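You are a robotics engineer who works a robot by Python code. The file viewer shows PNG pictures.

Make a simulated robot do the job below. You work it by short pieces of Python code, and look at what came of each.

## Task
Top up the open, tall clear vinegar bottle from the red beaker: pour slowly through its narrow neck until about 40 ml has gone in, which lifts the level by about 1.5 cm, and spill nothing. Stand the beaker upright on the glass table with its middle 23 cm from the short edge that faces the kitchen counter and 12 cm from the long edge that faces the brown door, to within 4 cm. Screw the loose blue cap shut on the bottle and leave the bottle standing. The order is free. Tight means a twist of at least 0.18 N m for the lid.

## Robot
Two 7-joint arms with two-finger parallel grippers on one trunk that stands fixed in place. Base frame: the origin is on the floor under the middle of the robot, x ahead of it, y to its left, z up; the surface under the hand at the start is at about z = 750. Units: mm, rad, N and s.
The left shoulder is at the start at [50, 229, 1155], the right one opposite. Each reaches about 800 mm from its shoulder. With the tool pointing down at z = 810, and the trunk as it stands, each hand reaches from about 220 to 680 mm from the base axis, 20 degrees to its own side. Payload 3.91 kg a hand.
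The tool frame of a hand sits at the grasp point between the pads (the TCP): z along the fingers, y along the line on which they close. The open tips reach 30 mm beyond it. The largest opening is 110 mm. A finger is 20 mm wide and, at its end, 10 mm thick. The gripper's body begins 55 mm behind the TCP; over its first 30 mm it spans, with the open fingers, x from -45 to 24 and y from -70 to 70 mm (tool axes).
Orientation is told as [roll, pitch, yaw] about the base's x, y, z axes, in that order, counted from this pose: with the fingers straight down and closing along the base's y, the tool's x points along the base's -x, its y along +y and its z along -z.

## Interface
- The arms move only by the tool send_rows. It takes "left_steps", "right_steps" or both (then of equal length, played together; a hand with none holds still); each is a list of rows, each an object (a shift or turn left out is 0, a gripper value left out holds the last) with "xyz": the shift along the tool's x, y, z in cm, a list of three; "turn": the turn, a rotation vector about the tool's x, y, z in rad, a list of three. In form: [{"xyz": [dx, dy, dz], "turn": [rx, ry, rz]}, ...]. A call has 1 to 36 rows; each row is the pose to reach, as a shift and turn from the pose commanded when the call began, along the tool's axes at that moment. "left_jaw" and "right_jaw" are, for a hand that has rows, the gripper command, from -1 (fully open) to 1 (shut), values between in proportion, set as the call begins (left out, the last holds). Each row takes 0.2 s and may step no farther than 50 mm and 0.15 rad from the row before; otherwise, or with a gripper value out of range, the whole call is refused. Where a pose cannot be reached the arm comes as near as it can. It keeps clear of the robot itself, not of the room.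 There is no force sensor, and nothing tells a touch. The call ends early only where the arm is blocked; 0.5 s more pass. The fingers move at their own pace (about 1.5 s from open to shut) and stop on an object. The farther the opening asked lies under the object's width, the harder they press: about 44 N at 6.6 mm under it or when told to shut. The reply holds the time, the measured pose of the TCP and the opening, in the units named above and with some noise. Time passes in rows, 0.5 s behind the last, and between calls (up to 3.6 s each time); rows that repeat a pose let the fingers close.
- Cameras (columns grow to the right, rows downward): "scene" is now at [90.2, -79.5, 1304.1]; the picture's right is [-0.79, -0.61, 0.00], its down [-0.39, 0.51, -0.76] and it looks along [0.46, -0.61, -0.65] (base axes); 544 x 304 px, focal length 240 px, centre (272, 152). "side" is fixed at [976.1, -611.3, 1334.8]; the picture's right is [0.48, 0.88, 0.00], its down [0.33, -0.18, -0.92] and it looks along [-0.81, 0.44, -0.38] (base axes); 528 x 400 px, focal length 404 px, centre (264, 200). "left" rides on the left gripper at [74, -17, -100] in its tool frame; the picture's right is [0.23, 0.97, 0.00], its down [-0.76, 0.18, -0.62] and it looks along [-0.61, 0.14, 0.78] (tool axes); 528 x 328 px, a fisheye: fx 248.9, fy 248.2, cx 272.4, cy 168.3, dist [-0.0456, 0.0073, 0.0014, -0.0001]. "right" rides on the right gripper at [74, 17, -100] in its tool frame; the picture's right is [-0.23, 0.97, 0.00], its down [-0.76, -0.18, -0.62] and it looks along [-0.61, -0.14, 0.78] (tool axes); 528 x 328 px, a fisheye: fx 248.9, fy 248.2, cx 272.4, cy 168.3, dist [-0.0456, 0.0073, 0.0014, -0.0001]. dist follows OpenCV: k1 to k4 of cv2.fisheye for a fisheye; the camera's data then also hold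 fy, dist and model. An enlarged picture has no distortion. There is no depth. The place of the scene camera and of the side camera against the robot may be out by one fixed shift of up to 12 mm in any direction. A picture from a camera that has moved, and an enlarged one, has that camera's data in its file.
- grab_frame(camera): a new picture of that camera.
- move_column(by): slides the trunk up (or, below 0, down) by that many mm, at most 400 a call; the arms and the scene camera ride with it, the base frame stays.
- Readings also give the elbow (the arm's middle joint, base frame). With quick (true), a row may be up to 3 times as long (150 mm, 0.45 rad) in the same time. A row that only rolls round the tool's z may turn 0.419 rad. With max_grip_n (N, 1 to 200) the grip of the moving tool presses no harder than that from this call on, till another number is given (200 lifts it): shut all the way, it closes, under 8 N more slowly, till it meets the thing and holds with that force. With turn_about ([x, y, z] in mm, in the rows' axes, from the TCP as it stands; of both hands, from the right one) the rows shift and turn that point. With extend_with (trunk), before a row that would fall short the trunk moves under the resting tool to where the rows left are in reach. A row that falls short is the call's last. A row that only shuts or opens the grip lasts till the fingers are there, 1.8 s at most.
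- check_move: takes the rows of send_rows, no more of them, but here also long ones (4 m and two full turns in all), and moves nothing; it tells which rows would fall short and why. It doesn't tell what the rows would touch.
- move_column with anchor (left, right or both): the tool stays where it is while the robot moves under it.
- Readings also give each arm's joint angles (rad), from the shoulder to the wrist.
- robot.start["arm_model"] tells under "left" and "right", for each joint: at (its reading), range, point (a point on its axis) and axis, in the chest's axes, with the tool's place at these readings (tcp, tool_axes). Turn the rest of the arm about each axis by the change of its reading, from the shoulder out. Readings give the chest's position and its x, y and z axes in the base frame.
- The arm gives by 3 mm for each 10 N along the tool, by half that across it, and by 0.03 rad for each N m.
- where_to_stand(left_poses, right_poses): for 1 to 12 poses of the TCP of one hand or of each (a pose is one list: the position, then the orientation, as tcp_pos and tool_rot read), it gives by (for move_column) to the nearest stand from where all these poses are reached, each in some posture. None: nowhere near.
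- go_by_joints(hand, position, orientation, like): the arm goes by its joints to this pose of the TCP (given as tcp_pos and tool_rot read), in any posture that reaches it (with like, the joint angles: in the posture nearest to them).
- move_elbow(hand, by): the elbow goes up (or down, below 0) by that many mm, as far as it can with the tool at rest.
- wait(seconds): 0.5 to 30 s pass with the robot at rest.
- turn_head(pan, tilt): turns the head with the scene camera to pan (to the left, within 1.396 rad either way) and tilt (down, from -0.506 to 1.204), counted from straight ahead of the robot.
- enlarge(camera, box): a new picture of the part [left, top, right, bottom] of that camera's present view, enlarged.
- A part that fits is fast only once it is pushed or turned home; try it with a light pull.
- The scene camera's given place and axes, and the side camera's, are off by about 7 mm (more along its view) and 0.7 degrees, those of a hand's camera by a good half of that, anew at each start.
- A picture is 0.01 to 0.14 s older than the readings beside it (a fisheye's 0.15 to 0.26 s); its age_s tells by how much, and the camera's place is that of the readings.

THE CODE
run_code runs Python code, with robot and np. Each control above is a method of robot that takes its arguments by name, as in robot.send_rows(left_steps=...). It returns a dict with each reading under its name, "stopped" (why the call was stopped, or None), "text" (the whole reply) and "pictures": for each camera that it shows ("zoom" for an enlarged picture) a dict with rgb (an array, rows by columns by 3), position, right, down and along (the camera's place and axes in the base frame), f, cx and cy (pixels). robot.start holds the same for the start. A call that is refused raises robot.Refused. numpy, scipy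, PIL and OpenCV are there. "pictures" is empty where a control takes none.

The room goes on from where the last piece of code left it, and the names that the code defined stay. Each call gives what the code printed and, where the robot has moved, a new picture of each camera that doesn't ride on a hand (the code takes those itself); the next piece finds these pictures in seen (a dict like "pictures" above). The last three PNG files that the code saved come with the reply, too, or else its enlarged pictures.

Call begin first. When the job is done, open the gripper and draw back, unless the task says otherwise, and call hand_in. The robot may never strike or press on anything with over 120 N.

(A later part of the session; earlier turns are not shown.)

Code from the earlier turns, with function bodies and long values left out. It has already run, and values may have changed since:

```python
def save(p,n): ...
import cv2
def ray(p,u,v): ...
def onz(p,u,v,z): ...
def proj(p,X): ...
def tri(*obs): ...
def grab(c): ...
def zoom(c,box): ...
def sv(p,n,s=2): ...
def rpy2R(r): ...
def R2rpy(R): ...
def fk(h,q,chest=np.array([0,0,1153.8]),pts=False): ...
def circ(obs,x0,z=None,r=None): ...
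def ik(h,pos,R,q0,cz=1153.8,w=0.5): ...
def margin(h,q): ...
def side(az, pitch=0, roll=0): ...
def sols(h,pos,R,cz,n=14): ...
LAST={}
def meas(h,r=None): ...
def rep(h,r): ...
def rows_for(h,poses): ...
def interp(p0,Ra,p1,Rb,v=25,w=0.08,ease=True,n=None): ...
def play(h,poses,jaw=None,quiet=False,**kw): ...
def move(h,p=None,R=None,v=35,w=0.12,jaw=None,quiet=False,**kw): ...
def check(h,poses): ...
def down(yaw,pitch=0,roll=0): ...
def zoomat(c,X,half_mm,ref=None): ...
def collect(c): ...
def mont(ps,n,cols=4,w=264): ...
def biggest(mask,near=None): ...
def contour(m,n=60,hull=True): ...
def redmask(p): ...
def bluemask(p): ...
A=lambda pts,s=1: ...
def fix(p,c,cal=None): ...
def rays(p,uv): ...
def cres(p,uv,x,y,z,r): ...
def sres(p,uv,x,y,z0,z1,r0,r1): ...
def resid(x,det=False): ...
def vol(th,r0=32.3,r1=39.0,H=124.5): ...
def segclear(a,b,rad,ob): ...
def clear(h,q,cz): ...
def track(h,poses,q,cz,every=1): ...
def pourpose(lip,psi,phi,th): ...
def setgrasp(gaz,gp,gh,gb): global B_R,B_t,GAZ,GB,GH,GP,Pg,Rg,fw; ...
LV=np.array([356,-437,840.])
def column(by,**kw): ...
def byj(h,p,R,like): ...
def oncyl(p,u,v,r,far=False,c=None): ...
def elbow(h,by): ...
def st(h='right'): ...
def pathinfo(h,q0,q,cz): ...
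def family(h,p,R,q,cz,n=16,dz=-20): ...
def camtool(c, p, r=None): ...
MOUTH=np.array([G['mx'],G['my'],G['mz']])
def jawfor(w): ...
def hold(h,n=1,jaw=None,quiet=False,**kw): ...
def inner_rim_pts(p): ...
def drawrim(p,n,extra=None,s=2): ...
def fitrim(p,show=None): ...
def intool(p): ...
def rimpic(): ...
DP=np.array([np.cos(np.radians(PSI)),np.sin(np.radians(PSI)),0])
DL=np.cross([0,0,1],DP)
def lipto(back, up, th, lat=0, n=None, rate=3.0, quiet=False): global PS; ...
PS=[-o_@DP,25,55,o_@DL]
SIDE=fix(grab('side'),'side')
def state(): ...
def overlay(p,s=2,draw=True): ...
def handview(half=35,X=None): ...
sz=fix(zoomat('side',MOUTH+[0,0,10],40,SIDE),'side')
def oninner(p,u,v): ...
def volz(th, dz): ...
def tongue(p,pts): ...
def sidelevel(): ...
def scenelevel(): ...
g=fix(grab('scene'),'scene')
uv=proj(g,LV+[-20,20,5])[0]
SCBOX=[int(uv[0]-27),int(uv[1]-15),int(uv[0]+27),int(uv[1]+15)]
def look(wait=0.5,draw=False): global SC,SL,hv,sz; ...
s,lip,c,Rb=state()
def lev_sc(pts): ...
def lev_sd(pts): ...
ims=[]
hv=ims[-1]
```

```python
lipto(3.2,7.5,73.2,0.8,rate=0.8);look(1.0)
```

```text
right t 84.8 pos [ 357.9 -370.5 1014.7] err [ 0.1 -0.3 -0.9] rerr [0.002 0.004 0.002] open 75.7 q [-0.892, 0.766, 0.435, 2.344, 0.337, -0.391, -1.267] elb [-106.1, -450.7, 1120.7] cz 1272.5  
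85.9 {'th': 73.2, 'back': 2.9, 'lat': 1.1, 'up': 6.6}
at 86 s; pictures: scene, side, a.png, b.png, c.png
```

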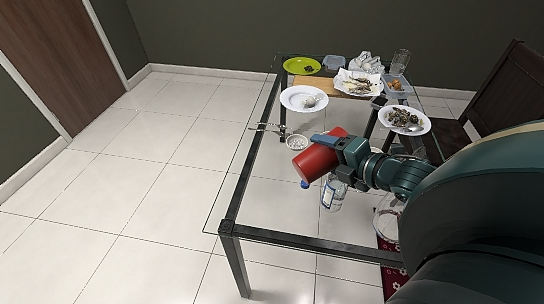

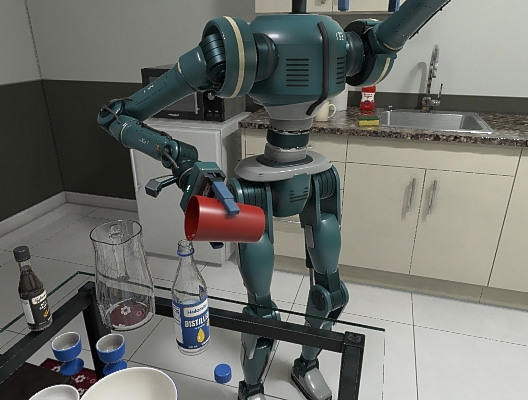

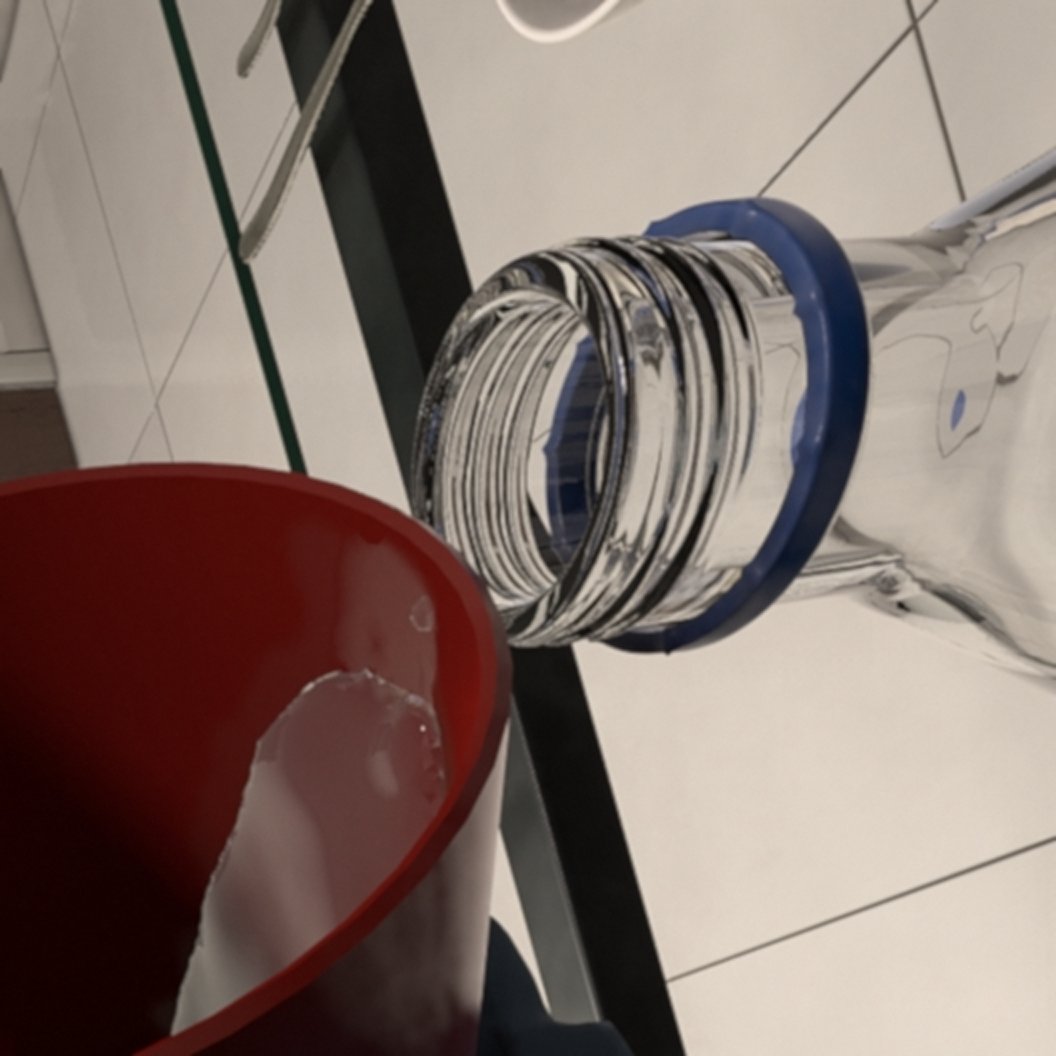

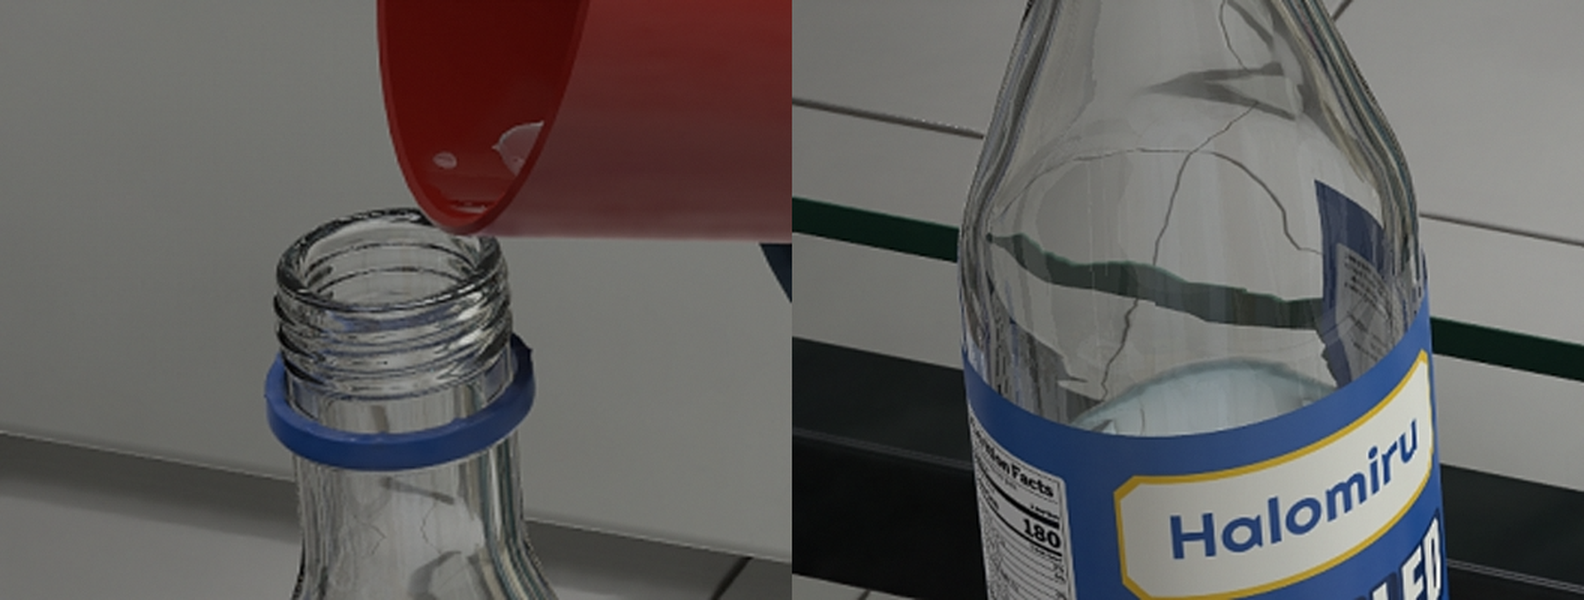

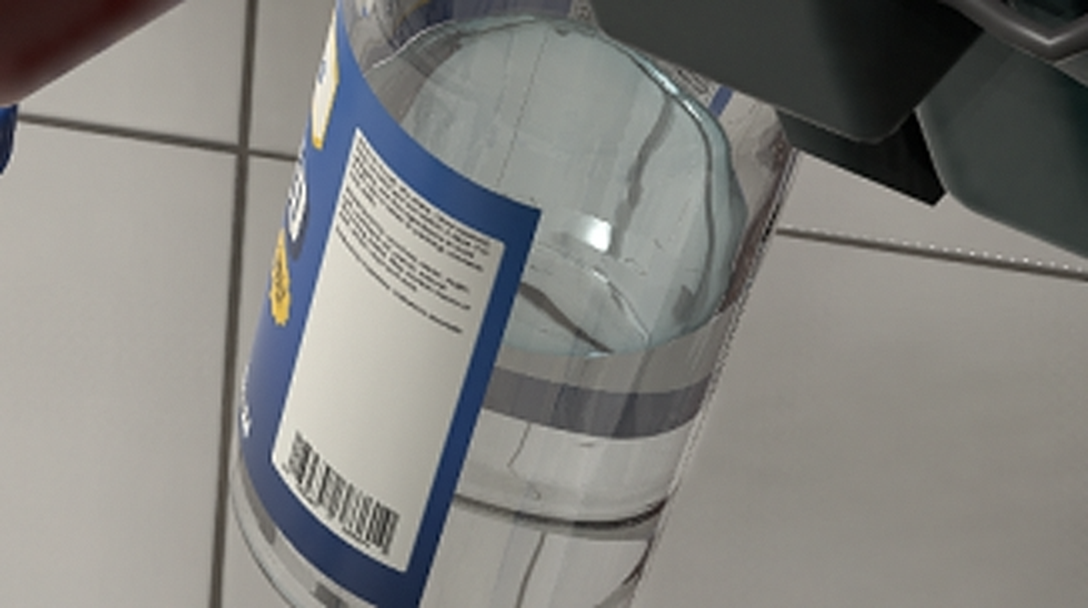

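```python
lipto(3.2,7.8,74.5,0.3,rate=0.6);look(0.5)
```

```text
right t 88.5 pos [ 357.1 -371.1 1017.7] err [-0.2 -0.3  0.4] rerr [ 0.003 -0.001  0.001] open 75.7 q [-0.906, 0.77, 0.447, 2.342, 0.356, -0.372, -1.255] elb [-105.1, -449.7, 1123.3] cz 1272.5  
89.1 {'th': 74.67, 'back': 2.7, 'lat': 0.1, 'up': 7.7}
at 90 s; pictures: scene, side, a.png, b.png, c.png
```

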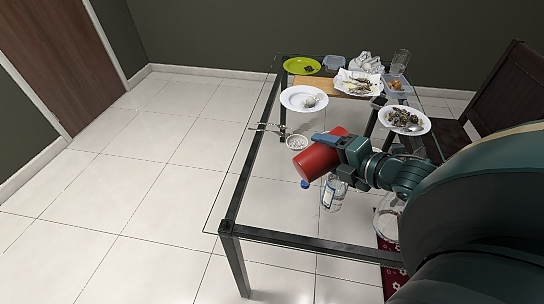

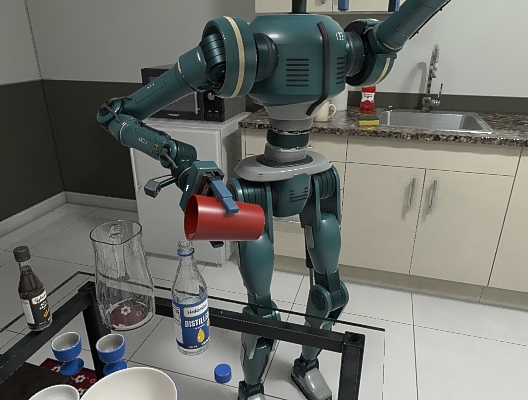

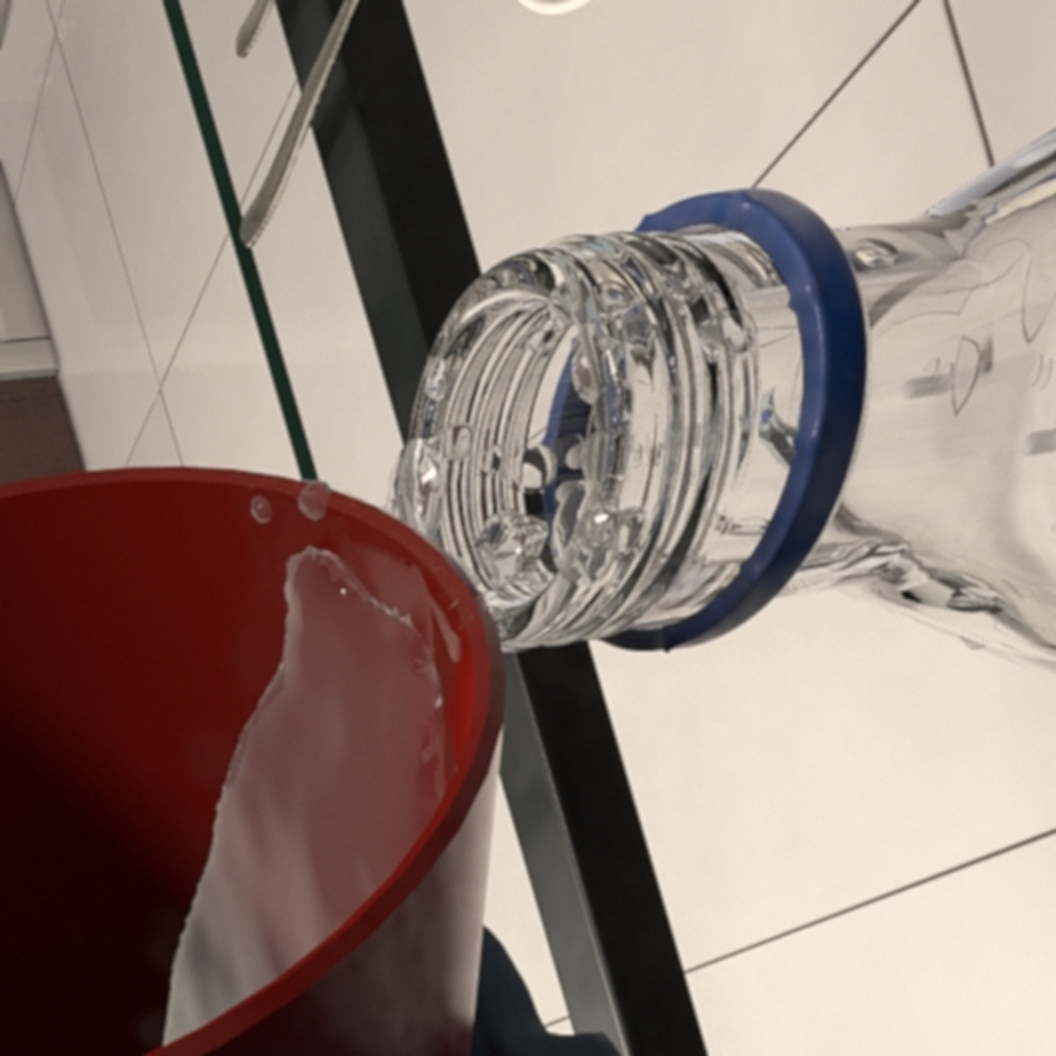

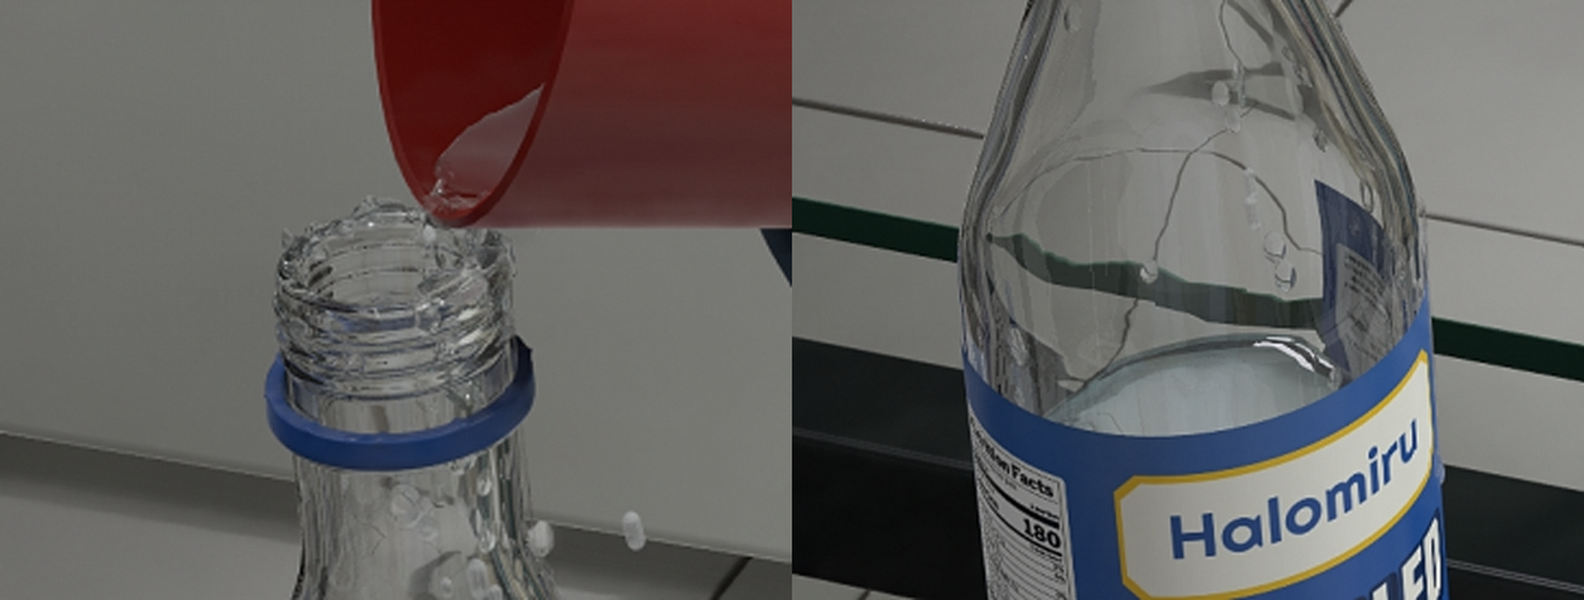

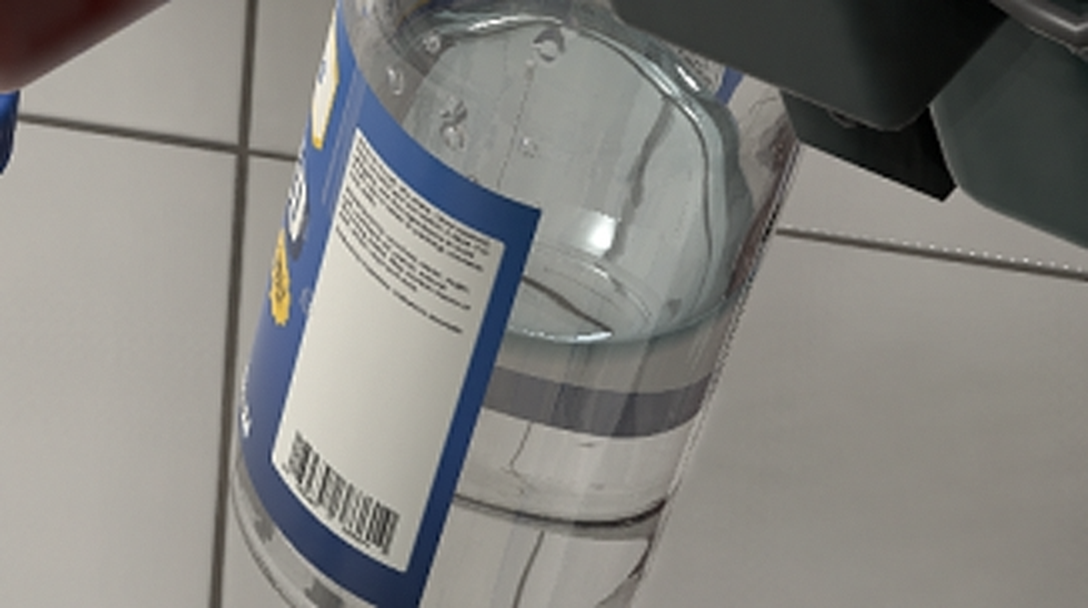

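```python
pre=[handview(),fix(zoomat('side',MOUTH+[0,0,-5],35,SIDE),'side')]
lipto(-0.5,7.8,72.5,0.3,n=4);look(1.0)
sv(np.hstack([cv2.resize(pre[0]['rgb'],(400,400)),pre[1]['rgb']]),'a.png',1.6)
sv(zoom('side',[150,300,260,385]),'c.png')
```

```text
right t 94.7 pos [ 356.5 -373.7 1015.5] err [-0.5 -0.1  0.4] rerr [ 0.003  0.002 -0.   ] open 75.7 q [-0.906, 0.773, 0.447, 2.339, 0.339, -0.382, -1.267] elb [-108.6, -453.0, 1125.2] cz 1272.5  
95.8 {'th': 72.67, 'back': -0.4, 'lat': -0.2, 'up': 8.1}
at 97 s; pictures: scene, side, b.png, a.png, c.png
```

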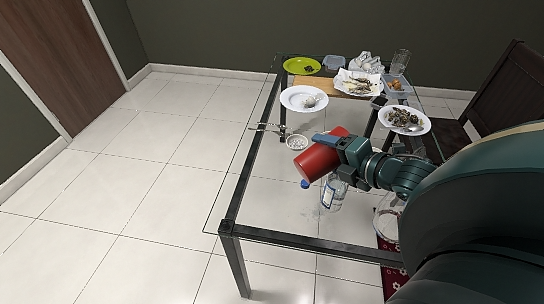

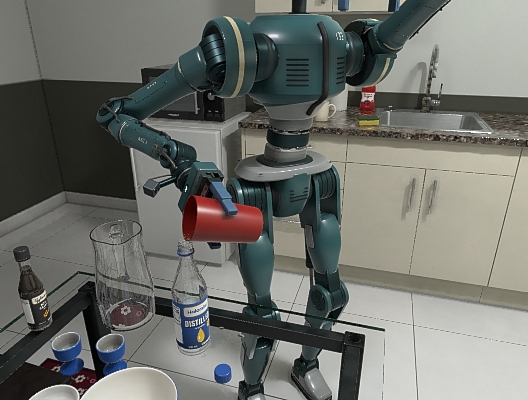

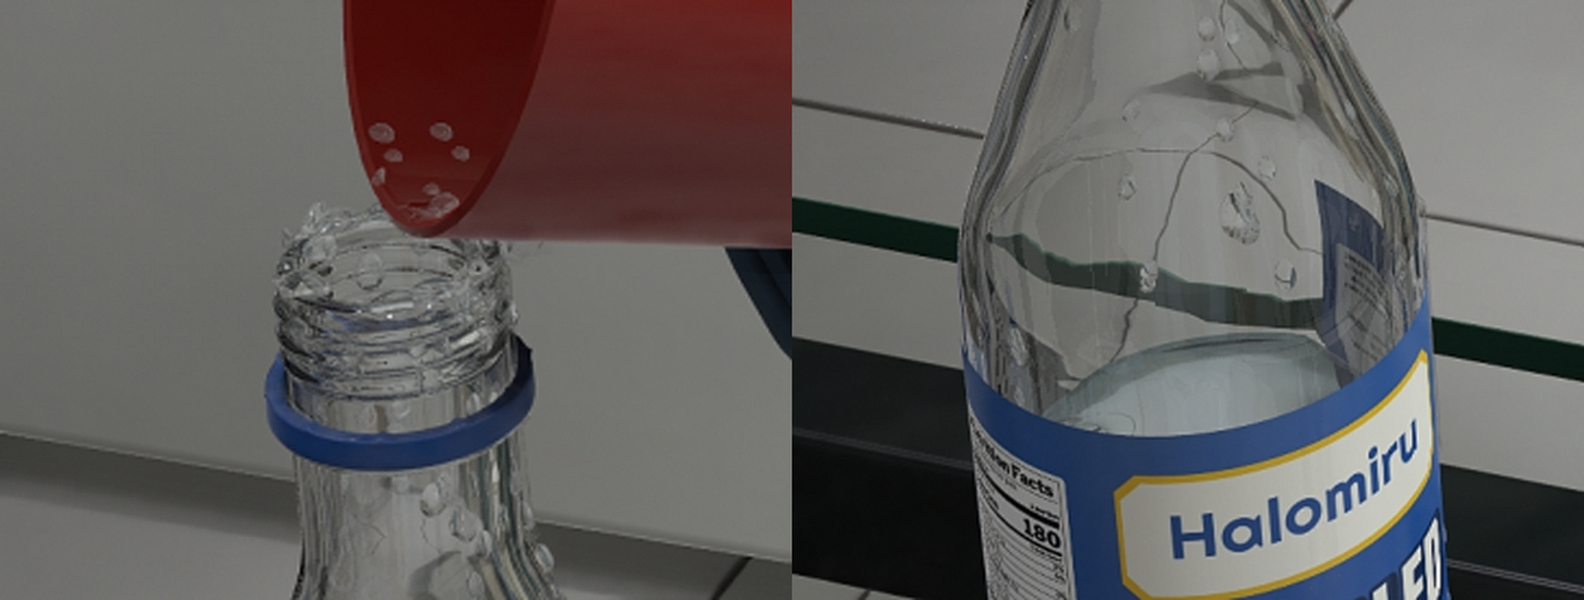

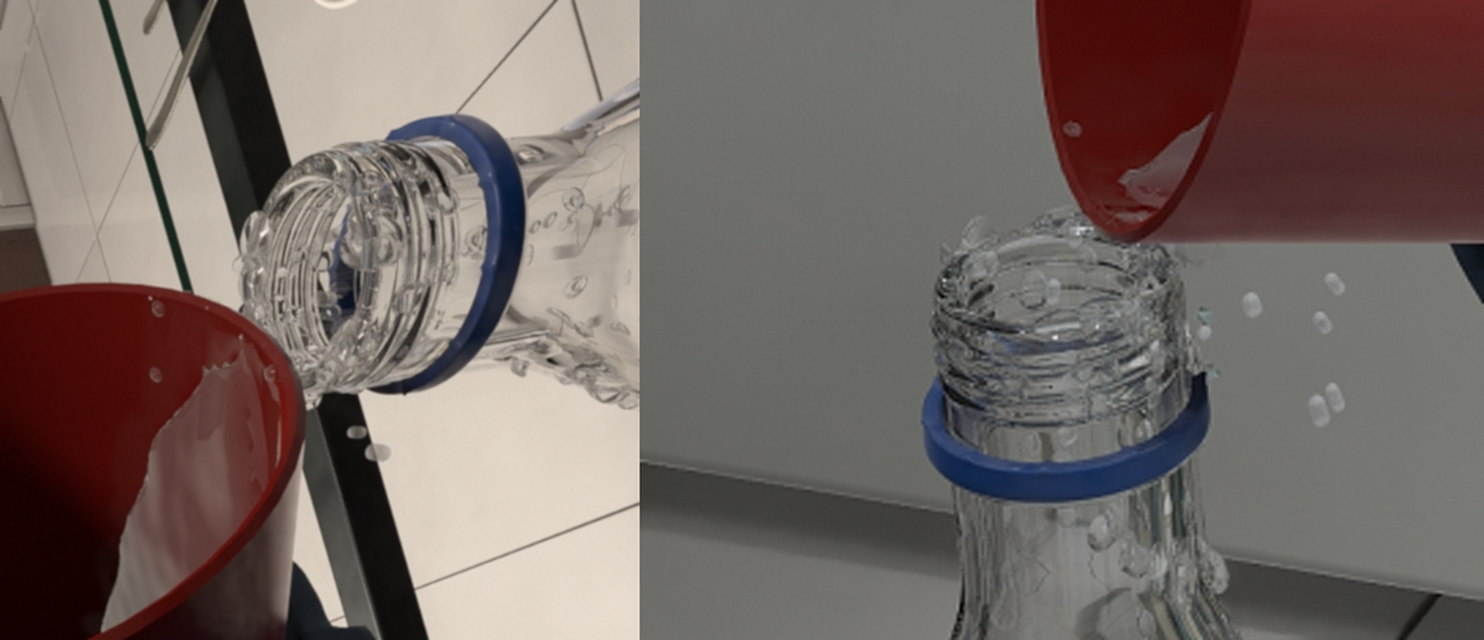

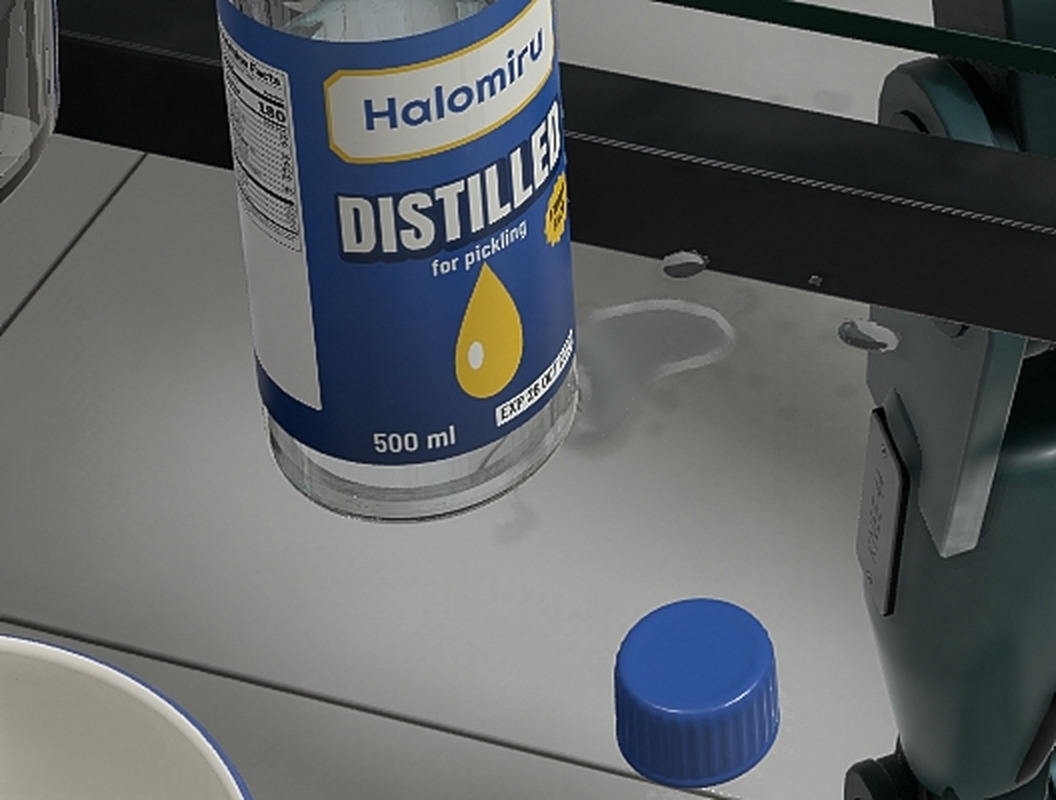

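```python
pz=fix(zoom('scene',[285,190,350,230]),'scene');sv(pz,'a.png')
sv(SC,'b.png');sv(hv,'c.png')
ps_=fix(zoom('side',[150,300,260,385]),'side')
print([onz(ps_,u/2,v/2,752).round() for u,v in[(590,315),(660,298),(735,335),(660,378),(610,430),(580,440),(685,263),(868,333)]])
print(lev_sd([(1270,333),(1160,352)]))
```

```text
[array([ 341., -391.,  752.]), array([ 343., -375.,  752.]), array([ 362., -365.,  752.]), array([ 367., -385.,  752.]), array([ 377., -401.,  752.]), array([ 376., -407.,  752.]), array([ 335., -366.,  752.]), array([ 376., -339.,  752.])]
[848.5, 846.1]
at 97 s; pictures: a.png, b.png, c.png
```

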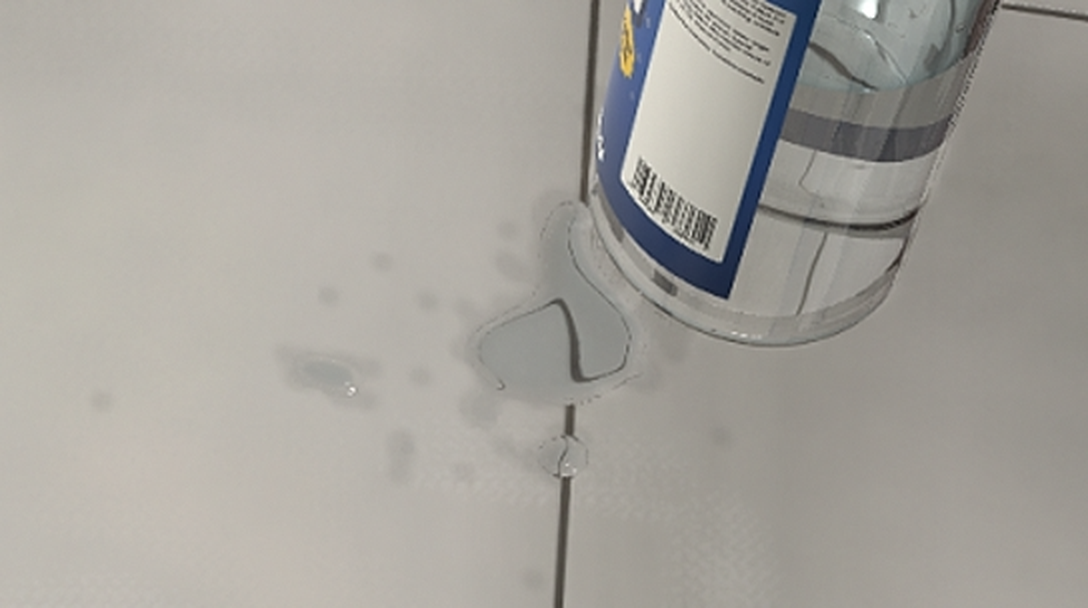

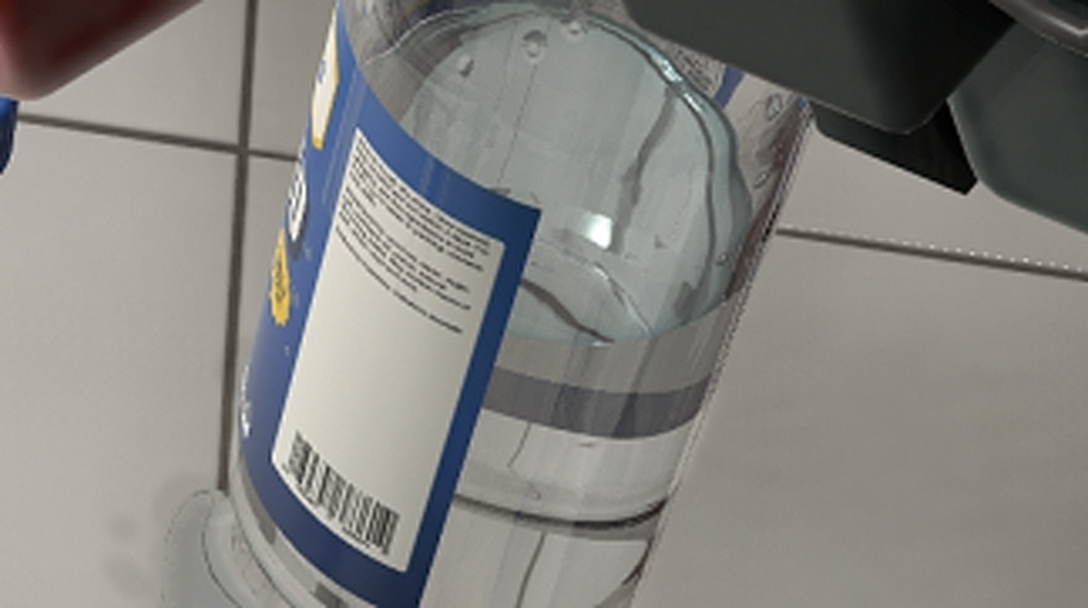

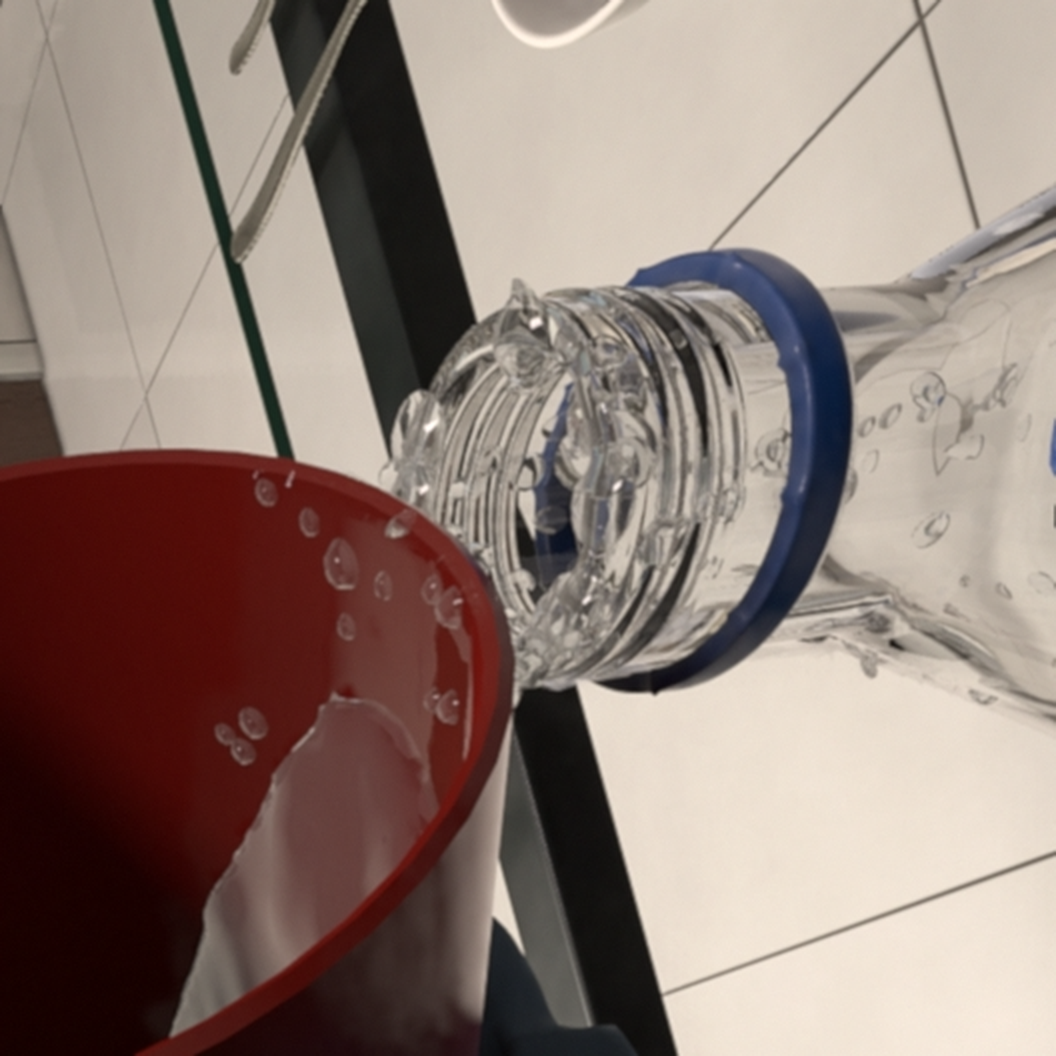

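```python
print(lev_sc([(580,343),(510,335),(640,340)]))
lipto(-0.5,10,69,0.3,rate=2,quiet=True)
lipto(0,14,63,0,rate=2);LAST['r']=robot.wait(seconds=3);look(1.0)
```

```text
[841.3, 841.1, 839.8]
right t 102.0 pos [ 356.5 -370.6 1010.2] err [-0.6 -0.7 -0.3] rerr [ 0.002  0.003 -0.   ] open 75.7 q [-0.846, 0.724, 0.389, 2.365, 0.209, -0.49, -1.36] elb [-107.2, -441.6, 1106.6] cz 1273.0  
106.1 {'th': 63.12, 'back': -0.9, 'lat': -0.4, 'up': 13.5}
at 106 s; pictures: scene, side, a.png, b.png, c.png
```

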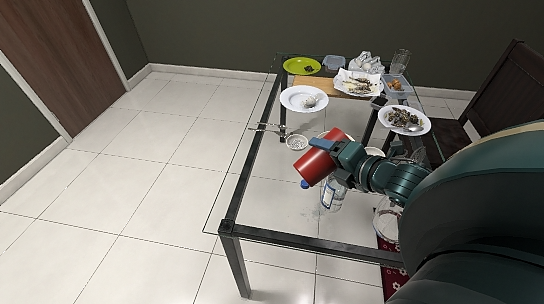

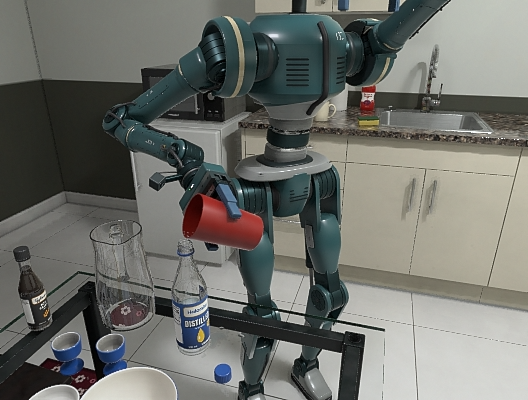

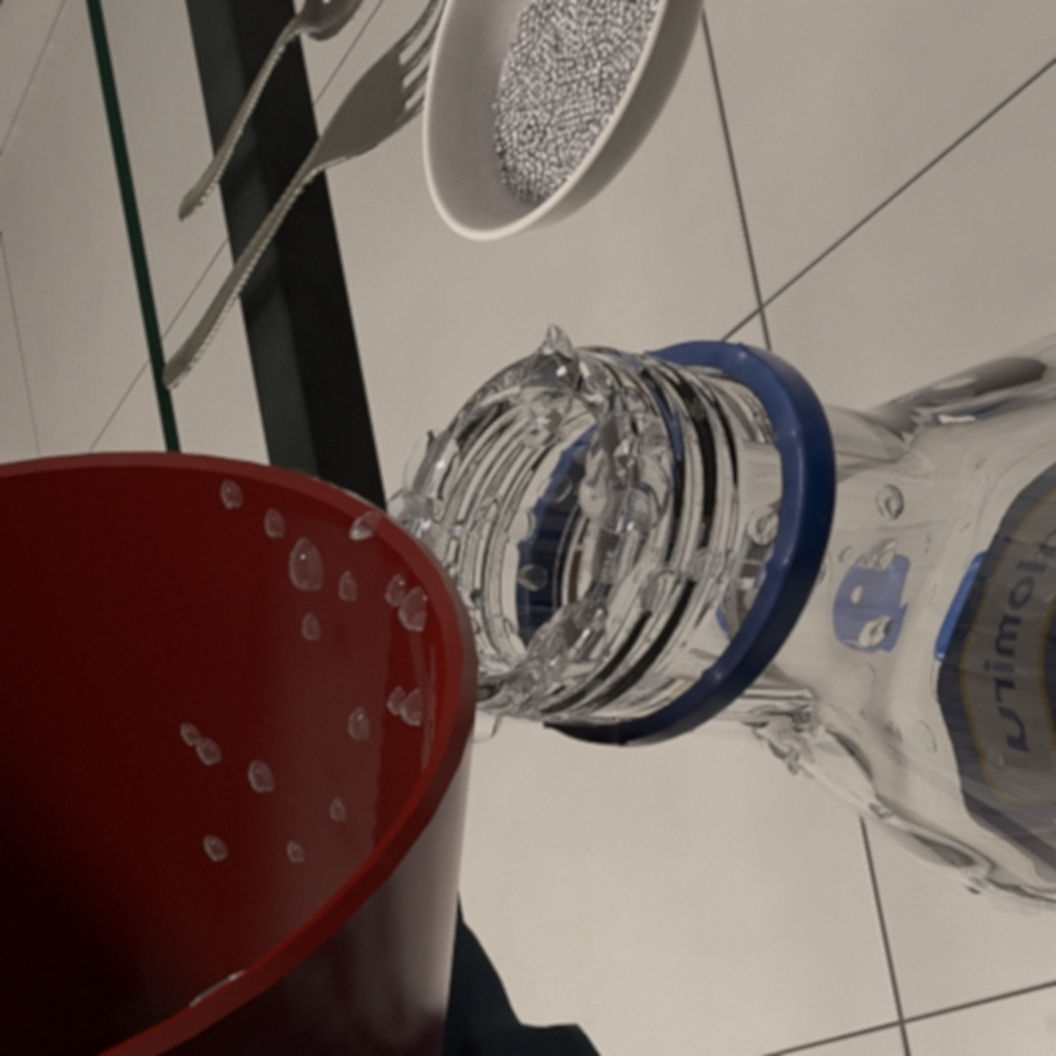

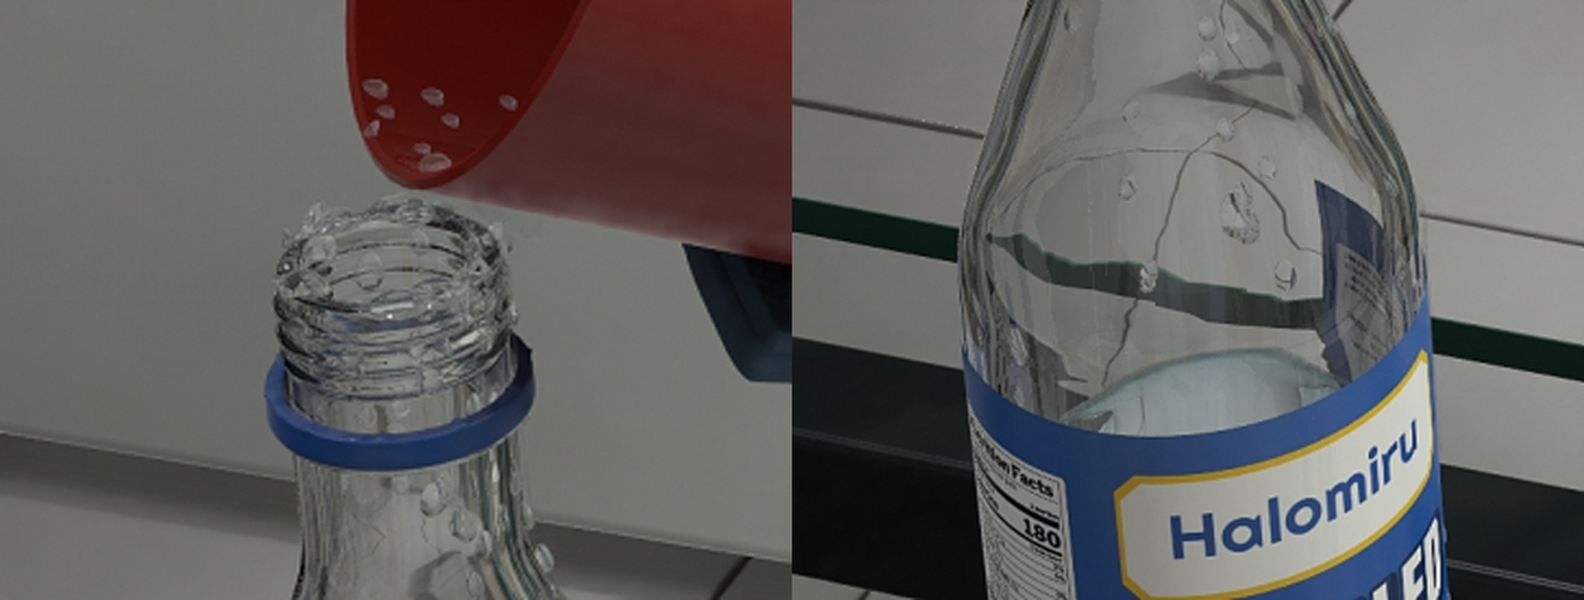

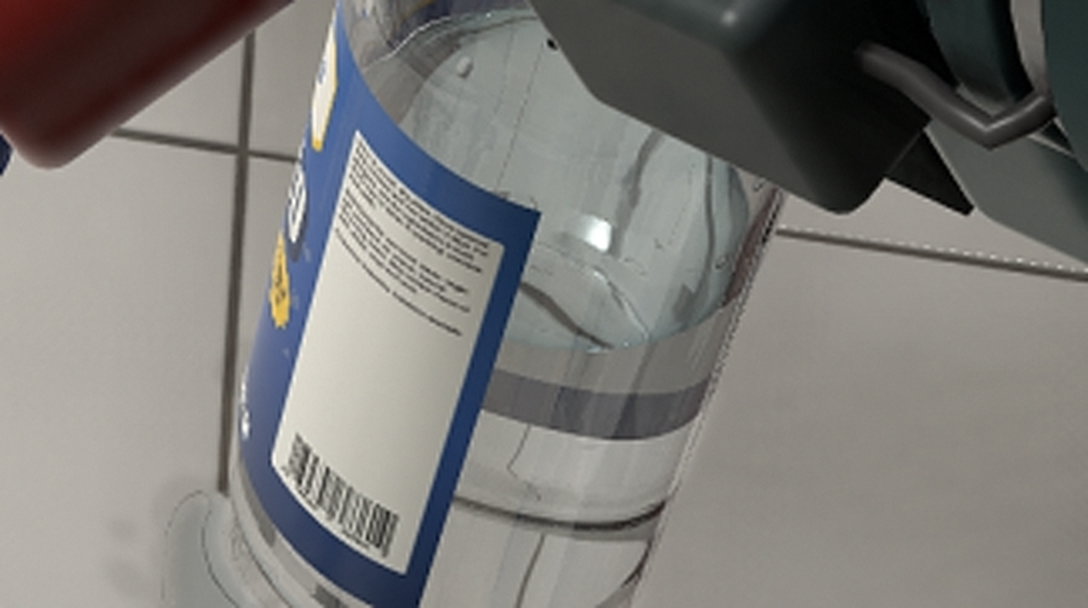

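```python
tongue(hv,[(238,972),(200,998)])
print(lev_sc([(580,351),(510,343)]),oncyl(SC,541/2,212/2,32)[2],lev_sd([(1240,348),(1160,364)]))
g=SIDE;uv=proj(g,MOUTH+[0,8,5])[0];SBOX=[int(uv[0]-29),int(uv[1]-22),int(uv[0]+29),int(uv[1]+22)]
def sidem():return fix(zoom('side',SBOX),'side')
def shift(a,b,mask):
    # translation of picture b against a within mask, by red-minus-green or blue-minus-red
    w=np.eye(2,3,dtype=np.float32)
    try:_,w=cv2.findTransformECC(a.astype(np.float32),b.astype(np.float32),w,cv2.MOTION_TRANSLATION,(3,80,1e-5),mask.astype(np.uint8),5)
    except Exception as e:return np.array([np.nan]*2)
    return w[:,2]
def redness(p):a=p['rgb'].astype(float);return np.clip((a[...,0]-a[...,1])/(a.sum(2)+30),0,0.25)
def blueness(p):a=p['rgb'].astype(float);return np.clip((a[...,2]-a[...,0])/(a.sum(2)+30),0,0.25)
def cen(f,thr):
    w=np.clip((f-thr*0.5)/thr,0,1);Y,X=np.indices(f.shape);return np.array([(w*X).sum(),(w*Y).sum()])/w.sum()
def under(p):
    # row of the beaker's underside edge at some columns, and the column of its left edge
    f=redness(p);out=[]
    for x in(360,400,440):
        col=f[:,x-8:x+8].mean(1);i=np.where(col>0.02)[0].max();out.append(i+(col[i]-0.02)/(col[i]-col[i+1]))
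    row=f[60:70].mean(0);i=np.where(row>0.1)[0].min()
    return np.mean(out),i-(row[i]-0.1)/(row[i]-row[i-1])
def probe():
    LAST['r']=robot.wait(seconds=0.5);p=sidem();h=rimpic()
    k=p['f']/np.linalg.norm(MOUTH-p['position'])
    print(state()[0],'beaker',(np.array(under(p))/k).round(2),'ring',(cen(blueness(p),0.15)/k).round(2),'rim',cen(redness(h)*(np.indices((528,528))[0]<330),0.15).round(2))
    return p
lipto(-2.5,9,71,0.3,rate=2,quiet=True);p0=probe()
for up in(7.5,6.5,5.7,5.0,4.4):
    lipto(-2.5,up,71,0.3,quiet=True);p1=probe()
sv(overlay(p1),'a.png',1);hv=handview();sv(overlay(hv),'b.png',1)
```

```text
depth -55.7 dz -18.27 V 65.8
  depth -61.6 dz -17.72 V 68.4
[839.8, 839.7] 873.9875648351679 [845.4, 843.9]
{'th': 71.02, 'back': -3.6, 'lat': 1.6, 'up': 9.3} beaker [46.16 38.17] ring [59.49 64.09] rim [273.97 263.67]
{'th': 71.02, 'back': -2.0, 'lat': 0.8, 'up': 7.7} beaker [46.91 38.88] ring [59.36 64.36] rim [273.68 263.61]
{'th': 71.02, 'back': -3.3, 'lat': -0.0, 'up': 6.3} beaker [47.55 39.08] ring [59.37 64.54] rim [274.49 263.84]
{'th': 71.02, 'back': -1.2, 'lat': 0.6, 'up': 7.2} beaker [48.31 39.07] ring [59.48 64.72] rim [273.95 263.54]
{'th': 71.02, 'back': -3.5, 'lat': -0.1, 'up': 5.9} beaker [49.11 39.04] ring [59.44 64.94] rim [273.6  263.56]
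{'th': 71.02, 'back': -3.0, 'lat': 0.7, 'up': 4.4} beaker [49.88 39.  ] ring [59.56 65.13] rim [273.65 263.56]
at 120 s; pictures: scene, side, a.png, b.png
```

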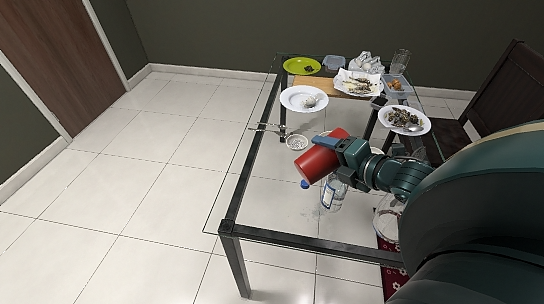

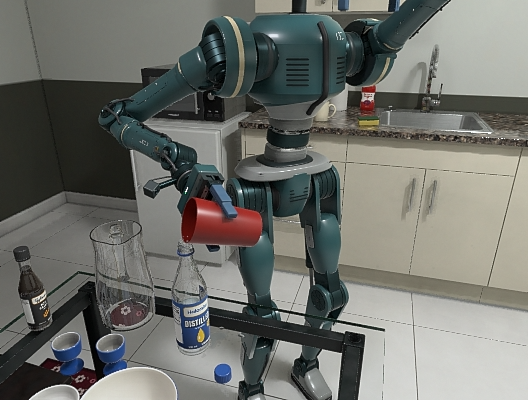

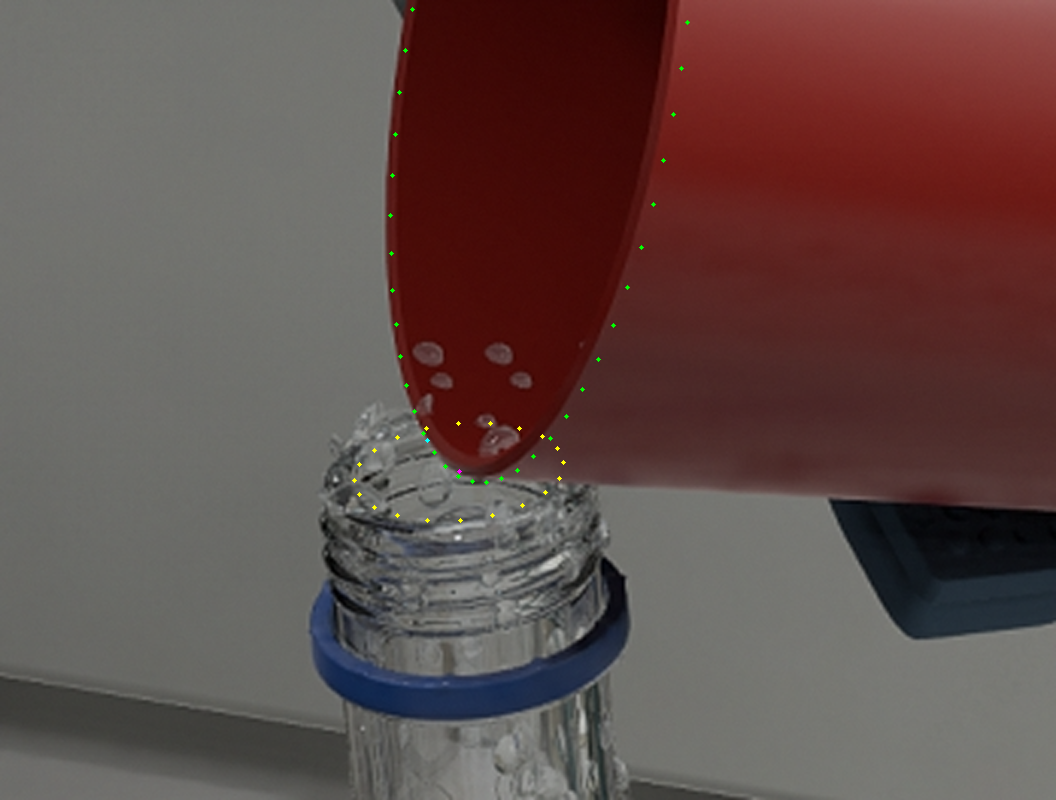

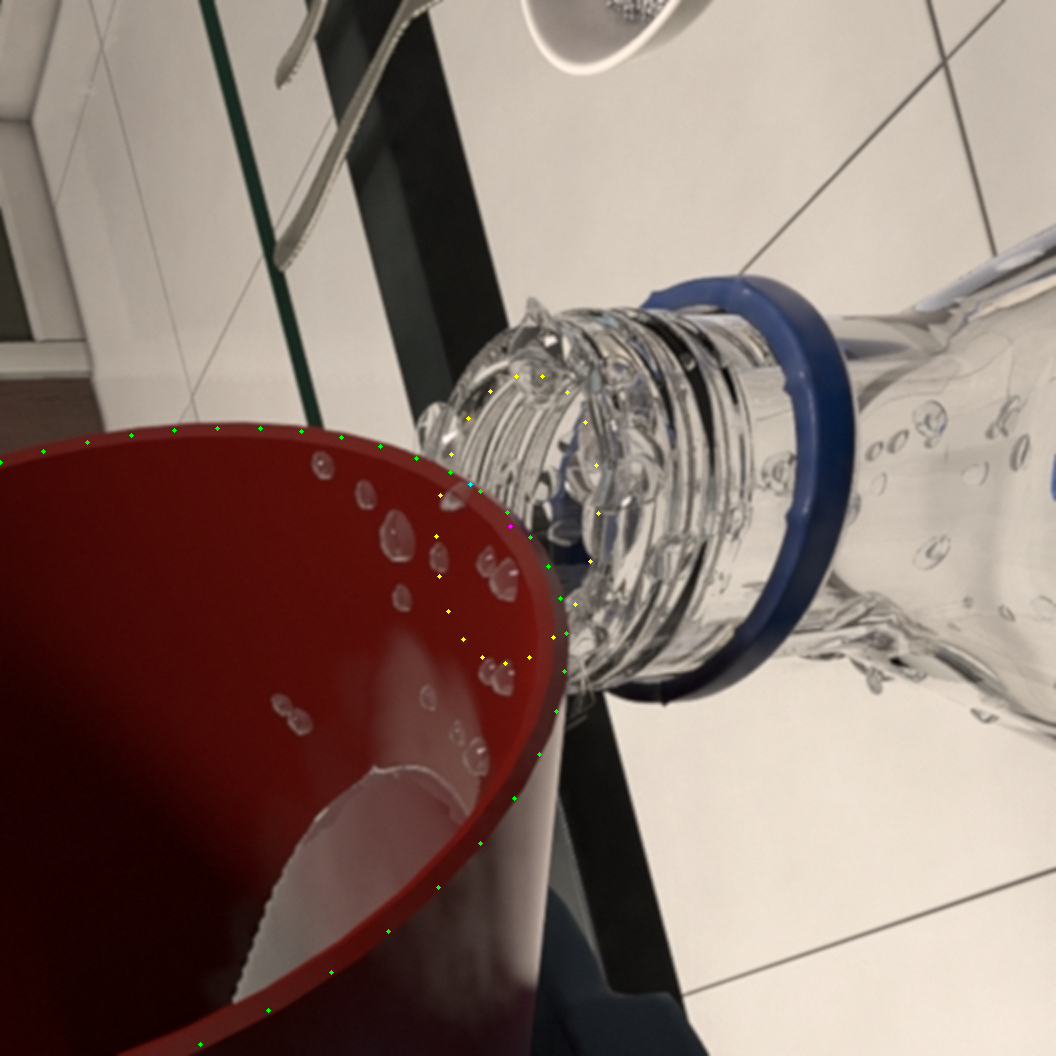

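```python
def ringpos(p):
    f=blueness(p);f[:270]=0;f[:,340:]=0;return cen(f,0.15)
def probe():
    LAST['r']=robot.wait(seconds=0.5);p=sidem();h=rimpic()
    k=p['f']/np.linalg.norm(MOUTH-p['position'])
    f=redness(h);m=np.zeros((528,528));m[170:330,380:500]=1;m[170:230,250:500]=1
    print(PS[1],state()[0],'beaker',(np.array(under(p))/k).round(2),'ring',(ringpos(p)/k).round(2),'rim',shift(redness(RP),f,m).round(2))
    return p
RP=rimpic();k=p0['f']/np.linalg.norm(MOUTH-p0['position']);print('ring0',(ringpos(p0)/k).round(2));probe()
for up in(3.9,3.4,2.9):
    lipto(-2.5,up,71,0.3,quiet=True);p1=probe()
sv(p1,'a.png');hv=handview();sv(hv,'b.png')
```

```text
ring0 [45.72 67.89]
4.4 {'th': 71.02, 'back': -3.0, 'lat': 0.7, 'up': 4.4} beaker [49.85 39.  ] ring [45.43 67.99] rim [-0.02  0.01]
3.9 {'th': 71.02, 'back': -3.0, 'lat': 0.8, 'up': 4.4} beaker [49.86 39.  ] ring [45.43 67.98] rim [0.01 0.03]
3.4 {'th': 71.02, 'back': -3.6, 'lat': 0.0, 'up': 4.7} beaker [50.25 39.  ] ring [45.42 67.99] rim [-0.02  0.07]
2.9 {'th': 70.73, 'back': -2.2, 'lat': -0.3, 'up': 4.5} beaker [50.35 39.51] ring [45.36 68.  ] rim [0.03 0.12]
at 126 s; pictures: scene, side, a.png, b.png
```

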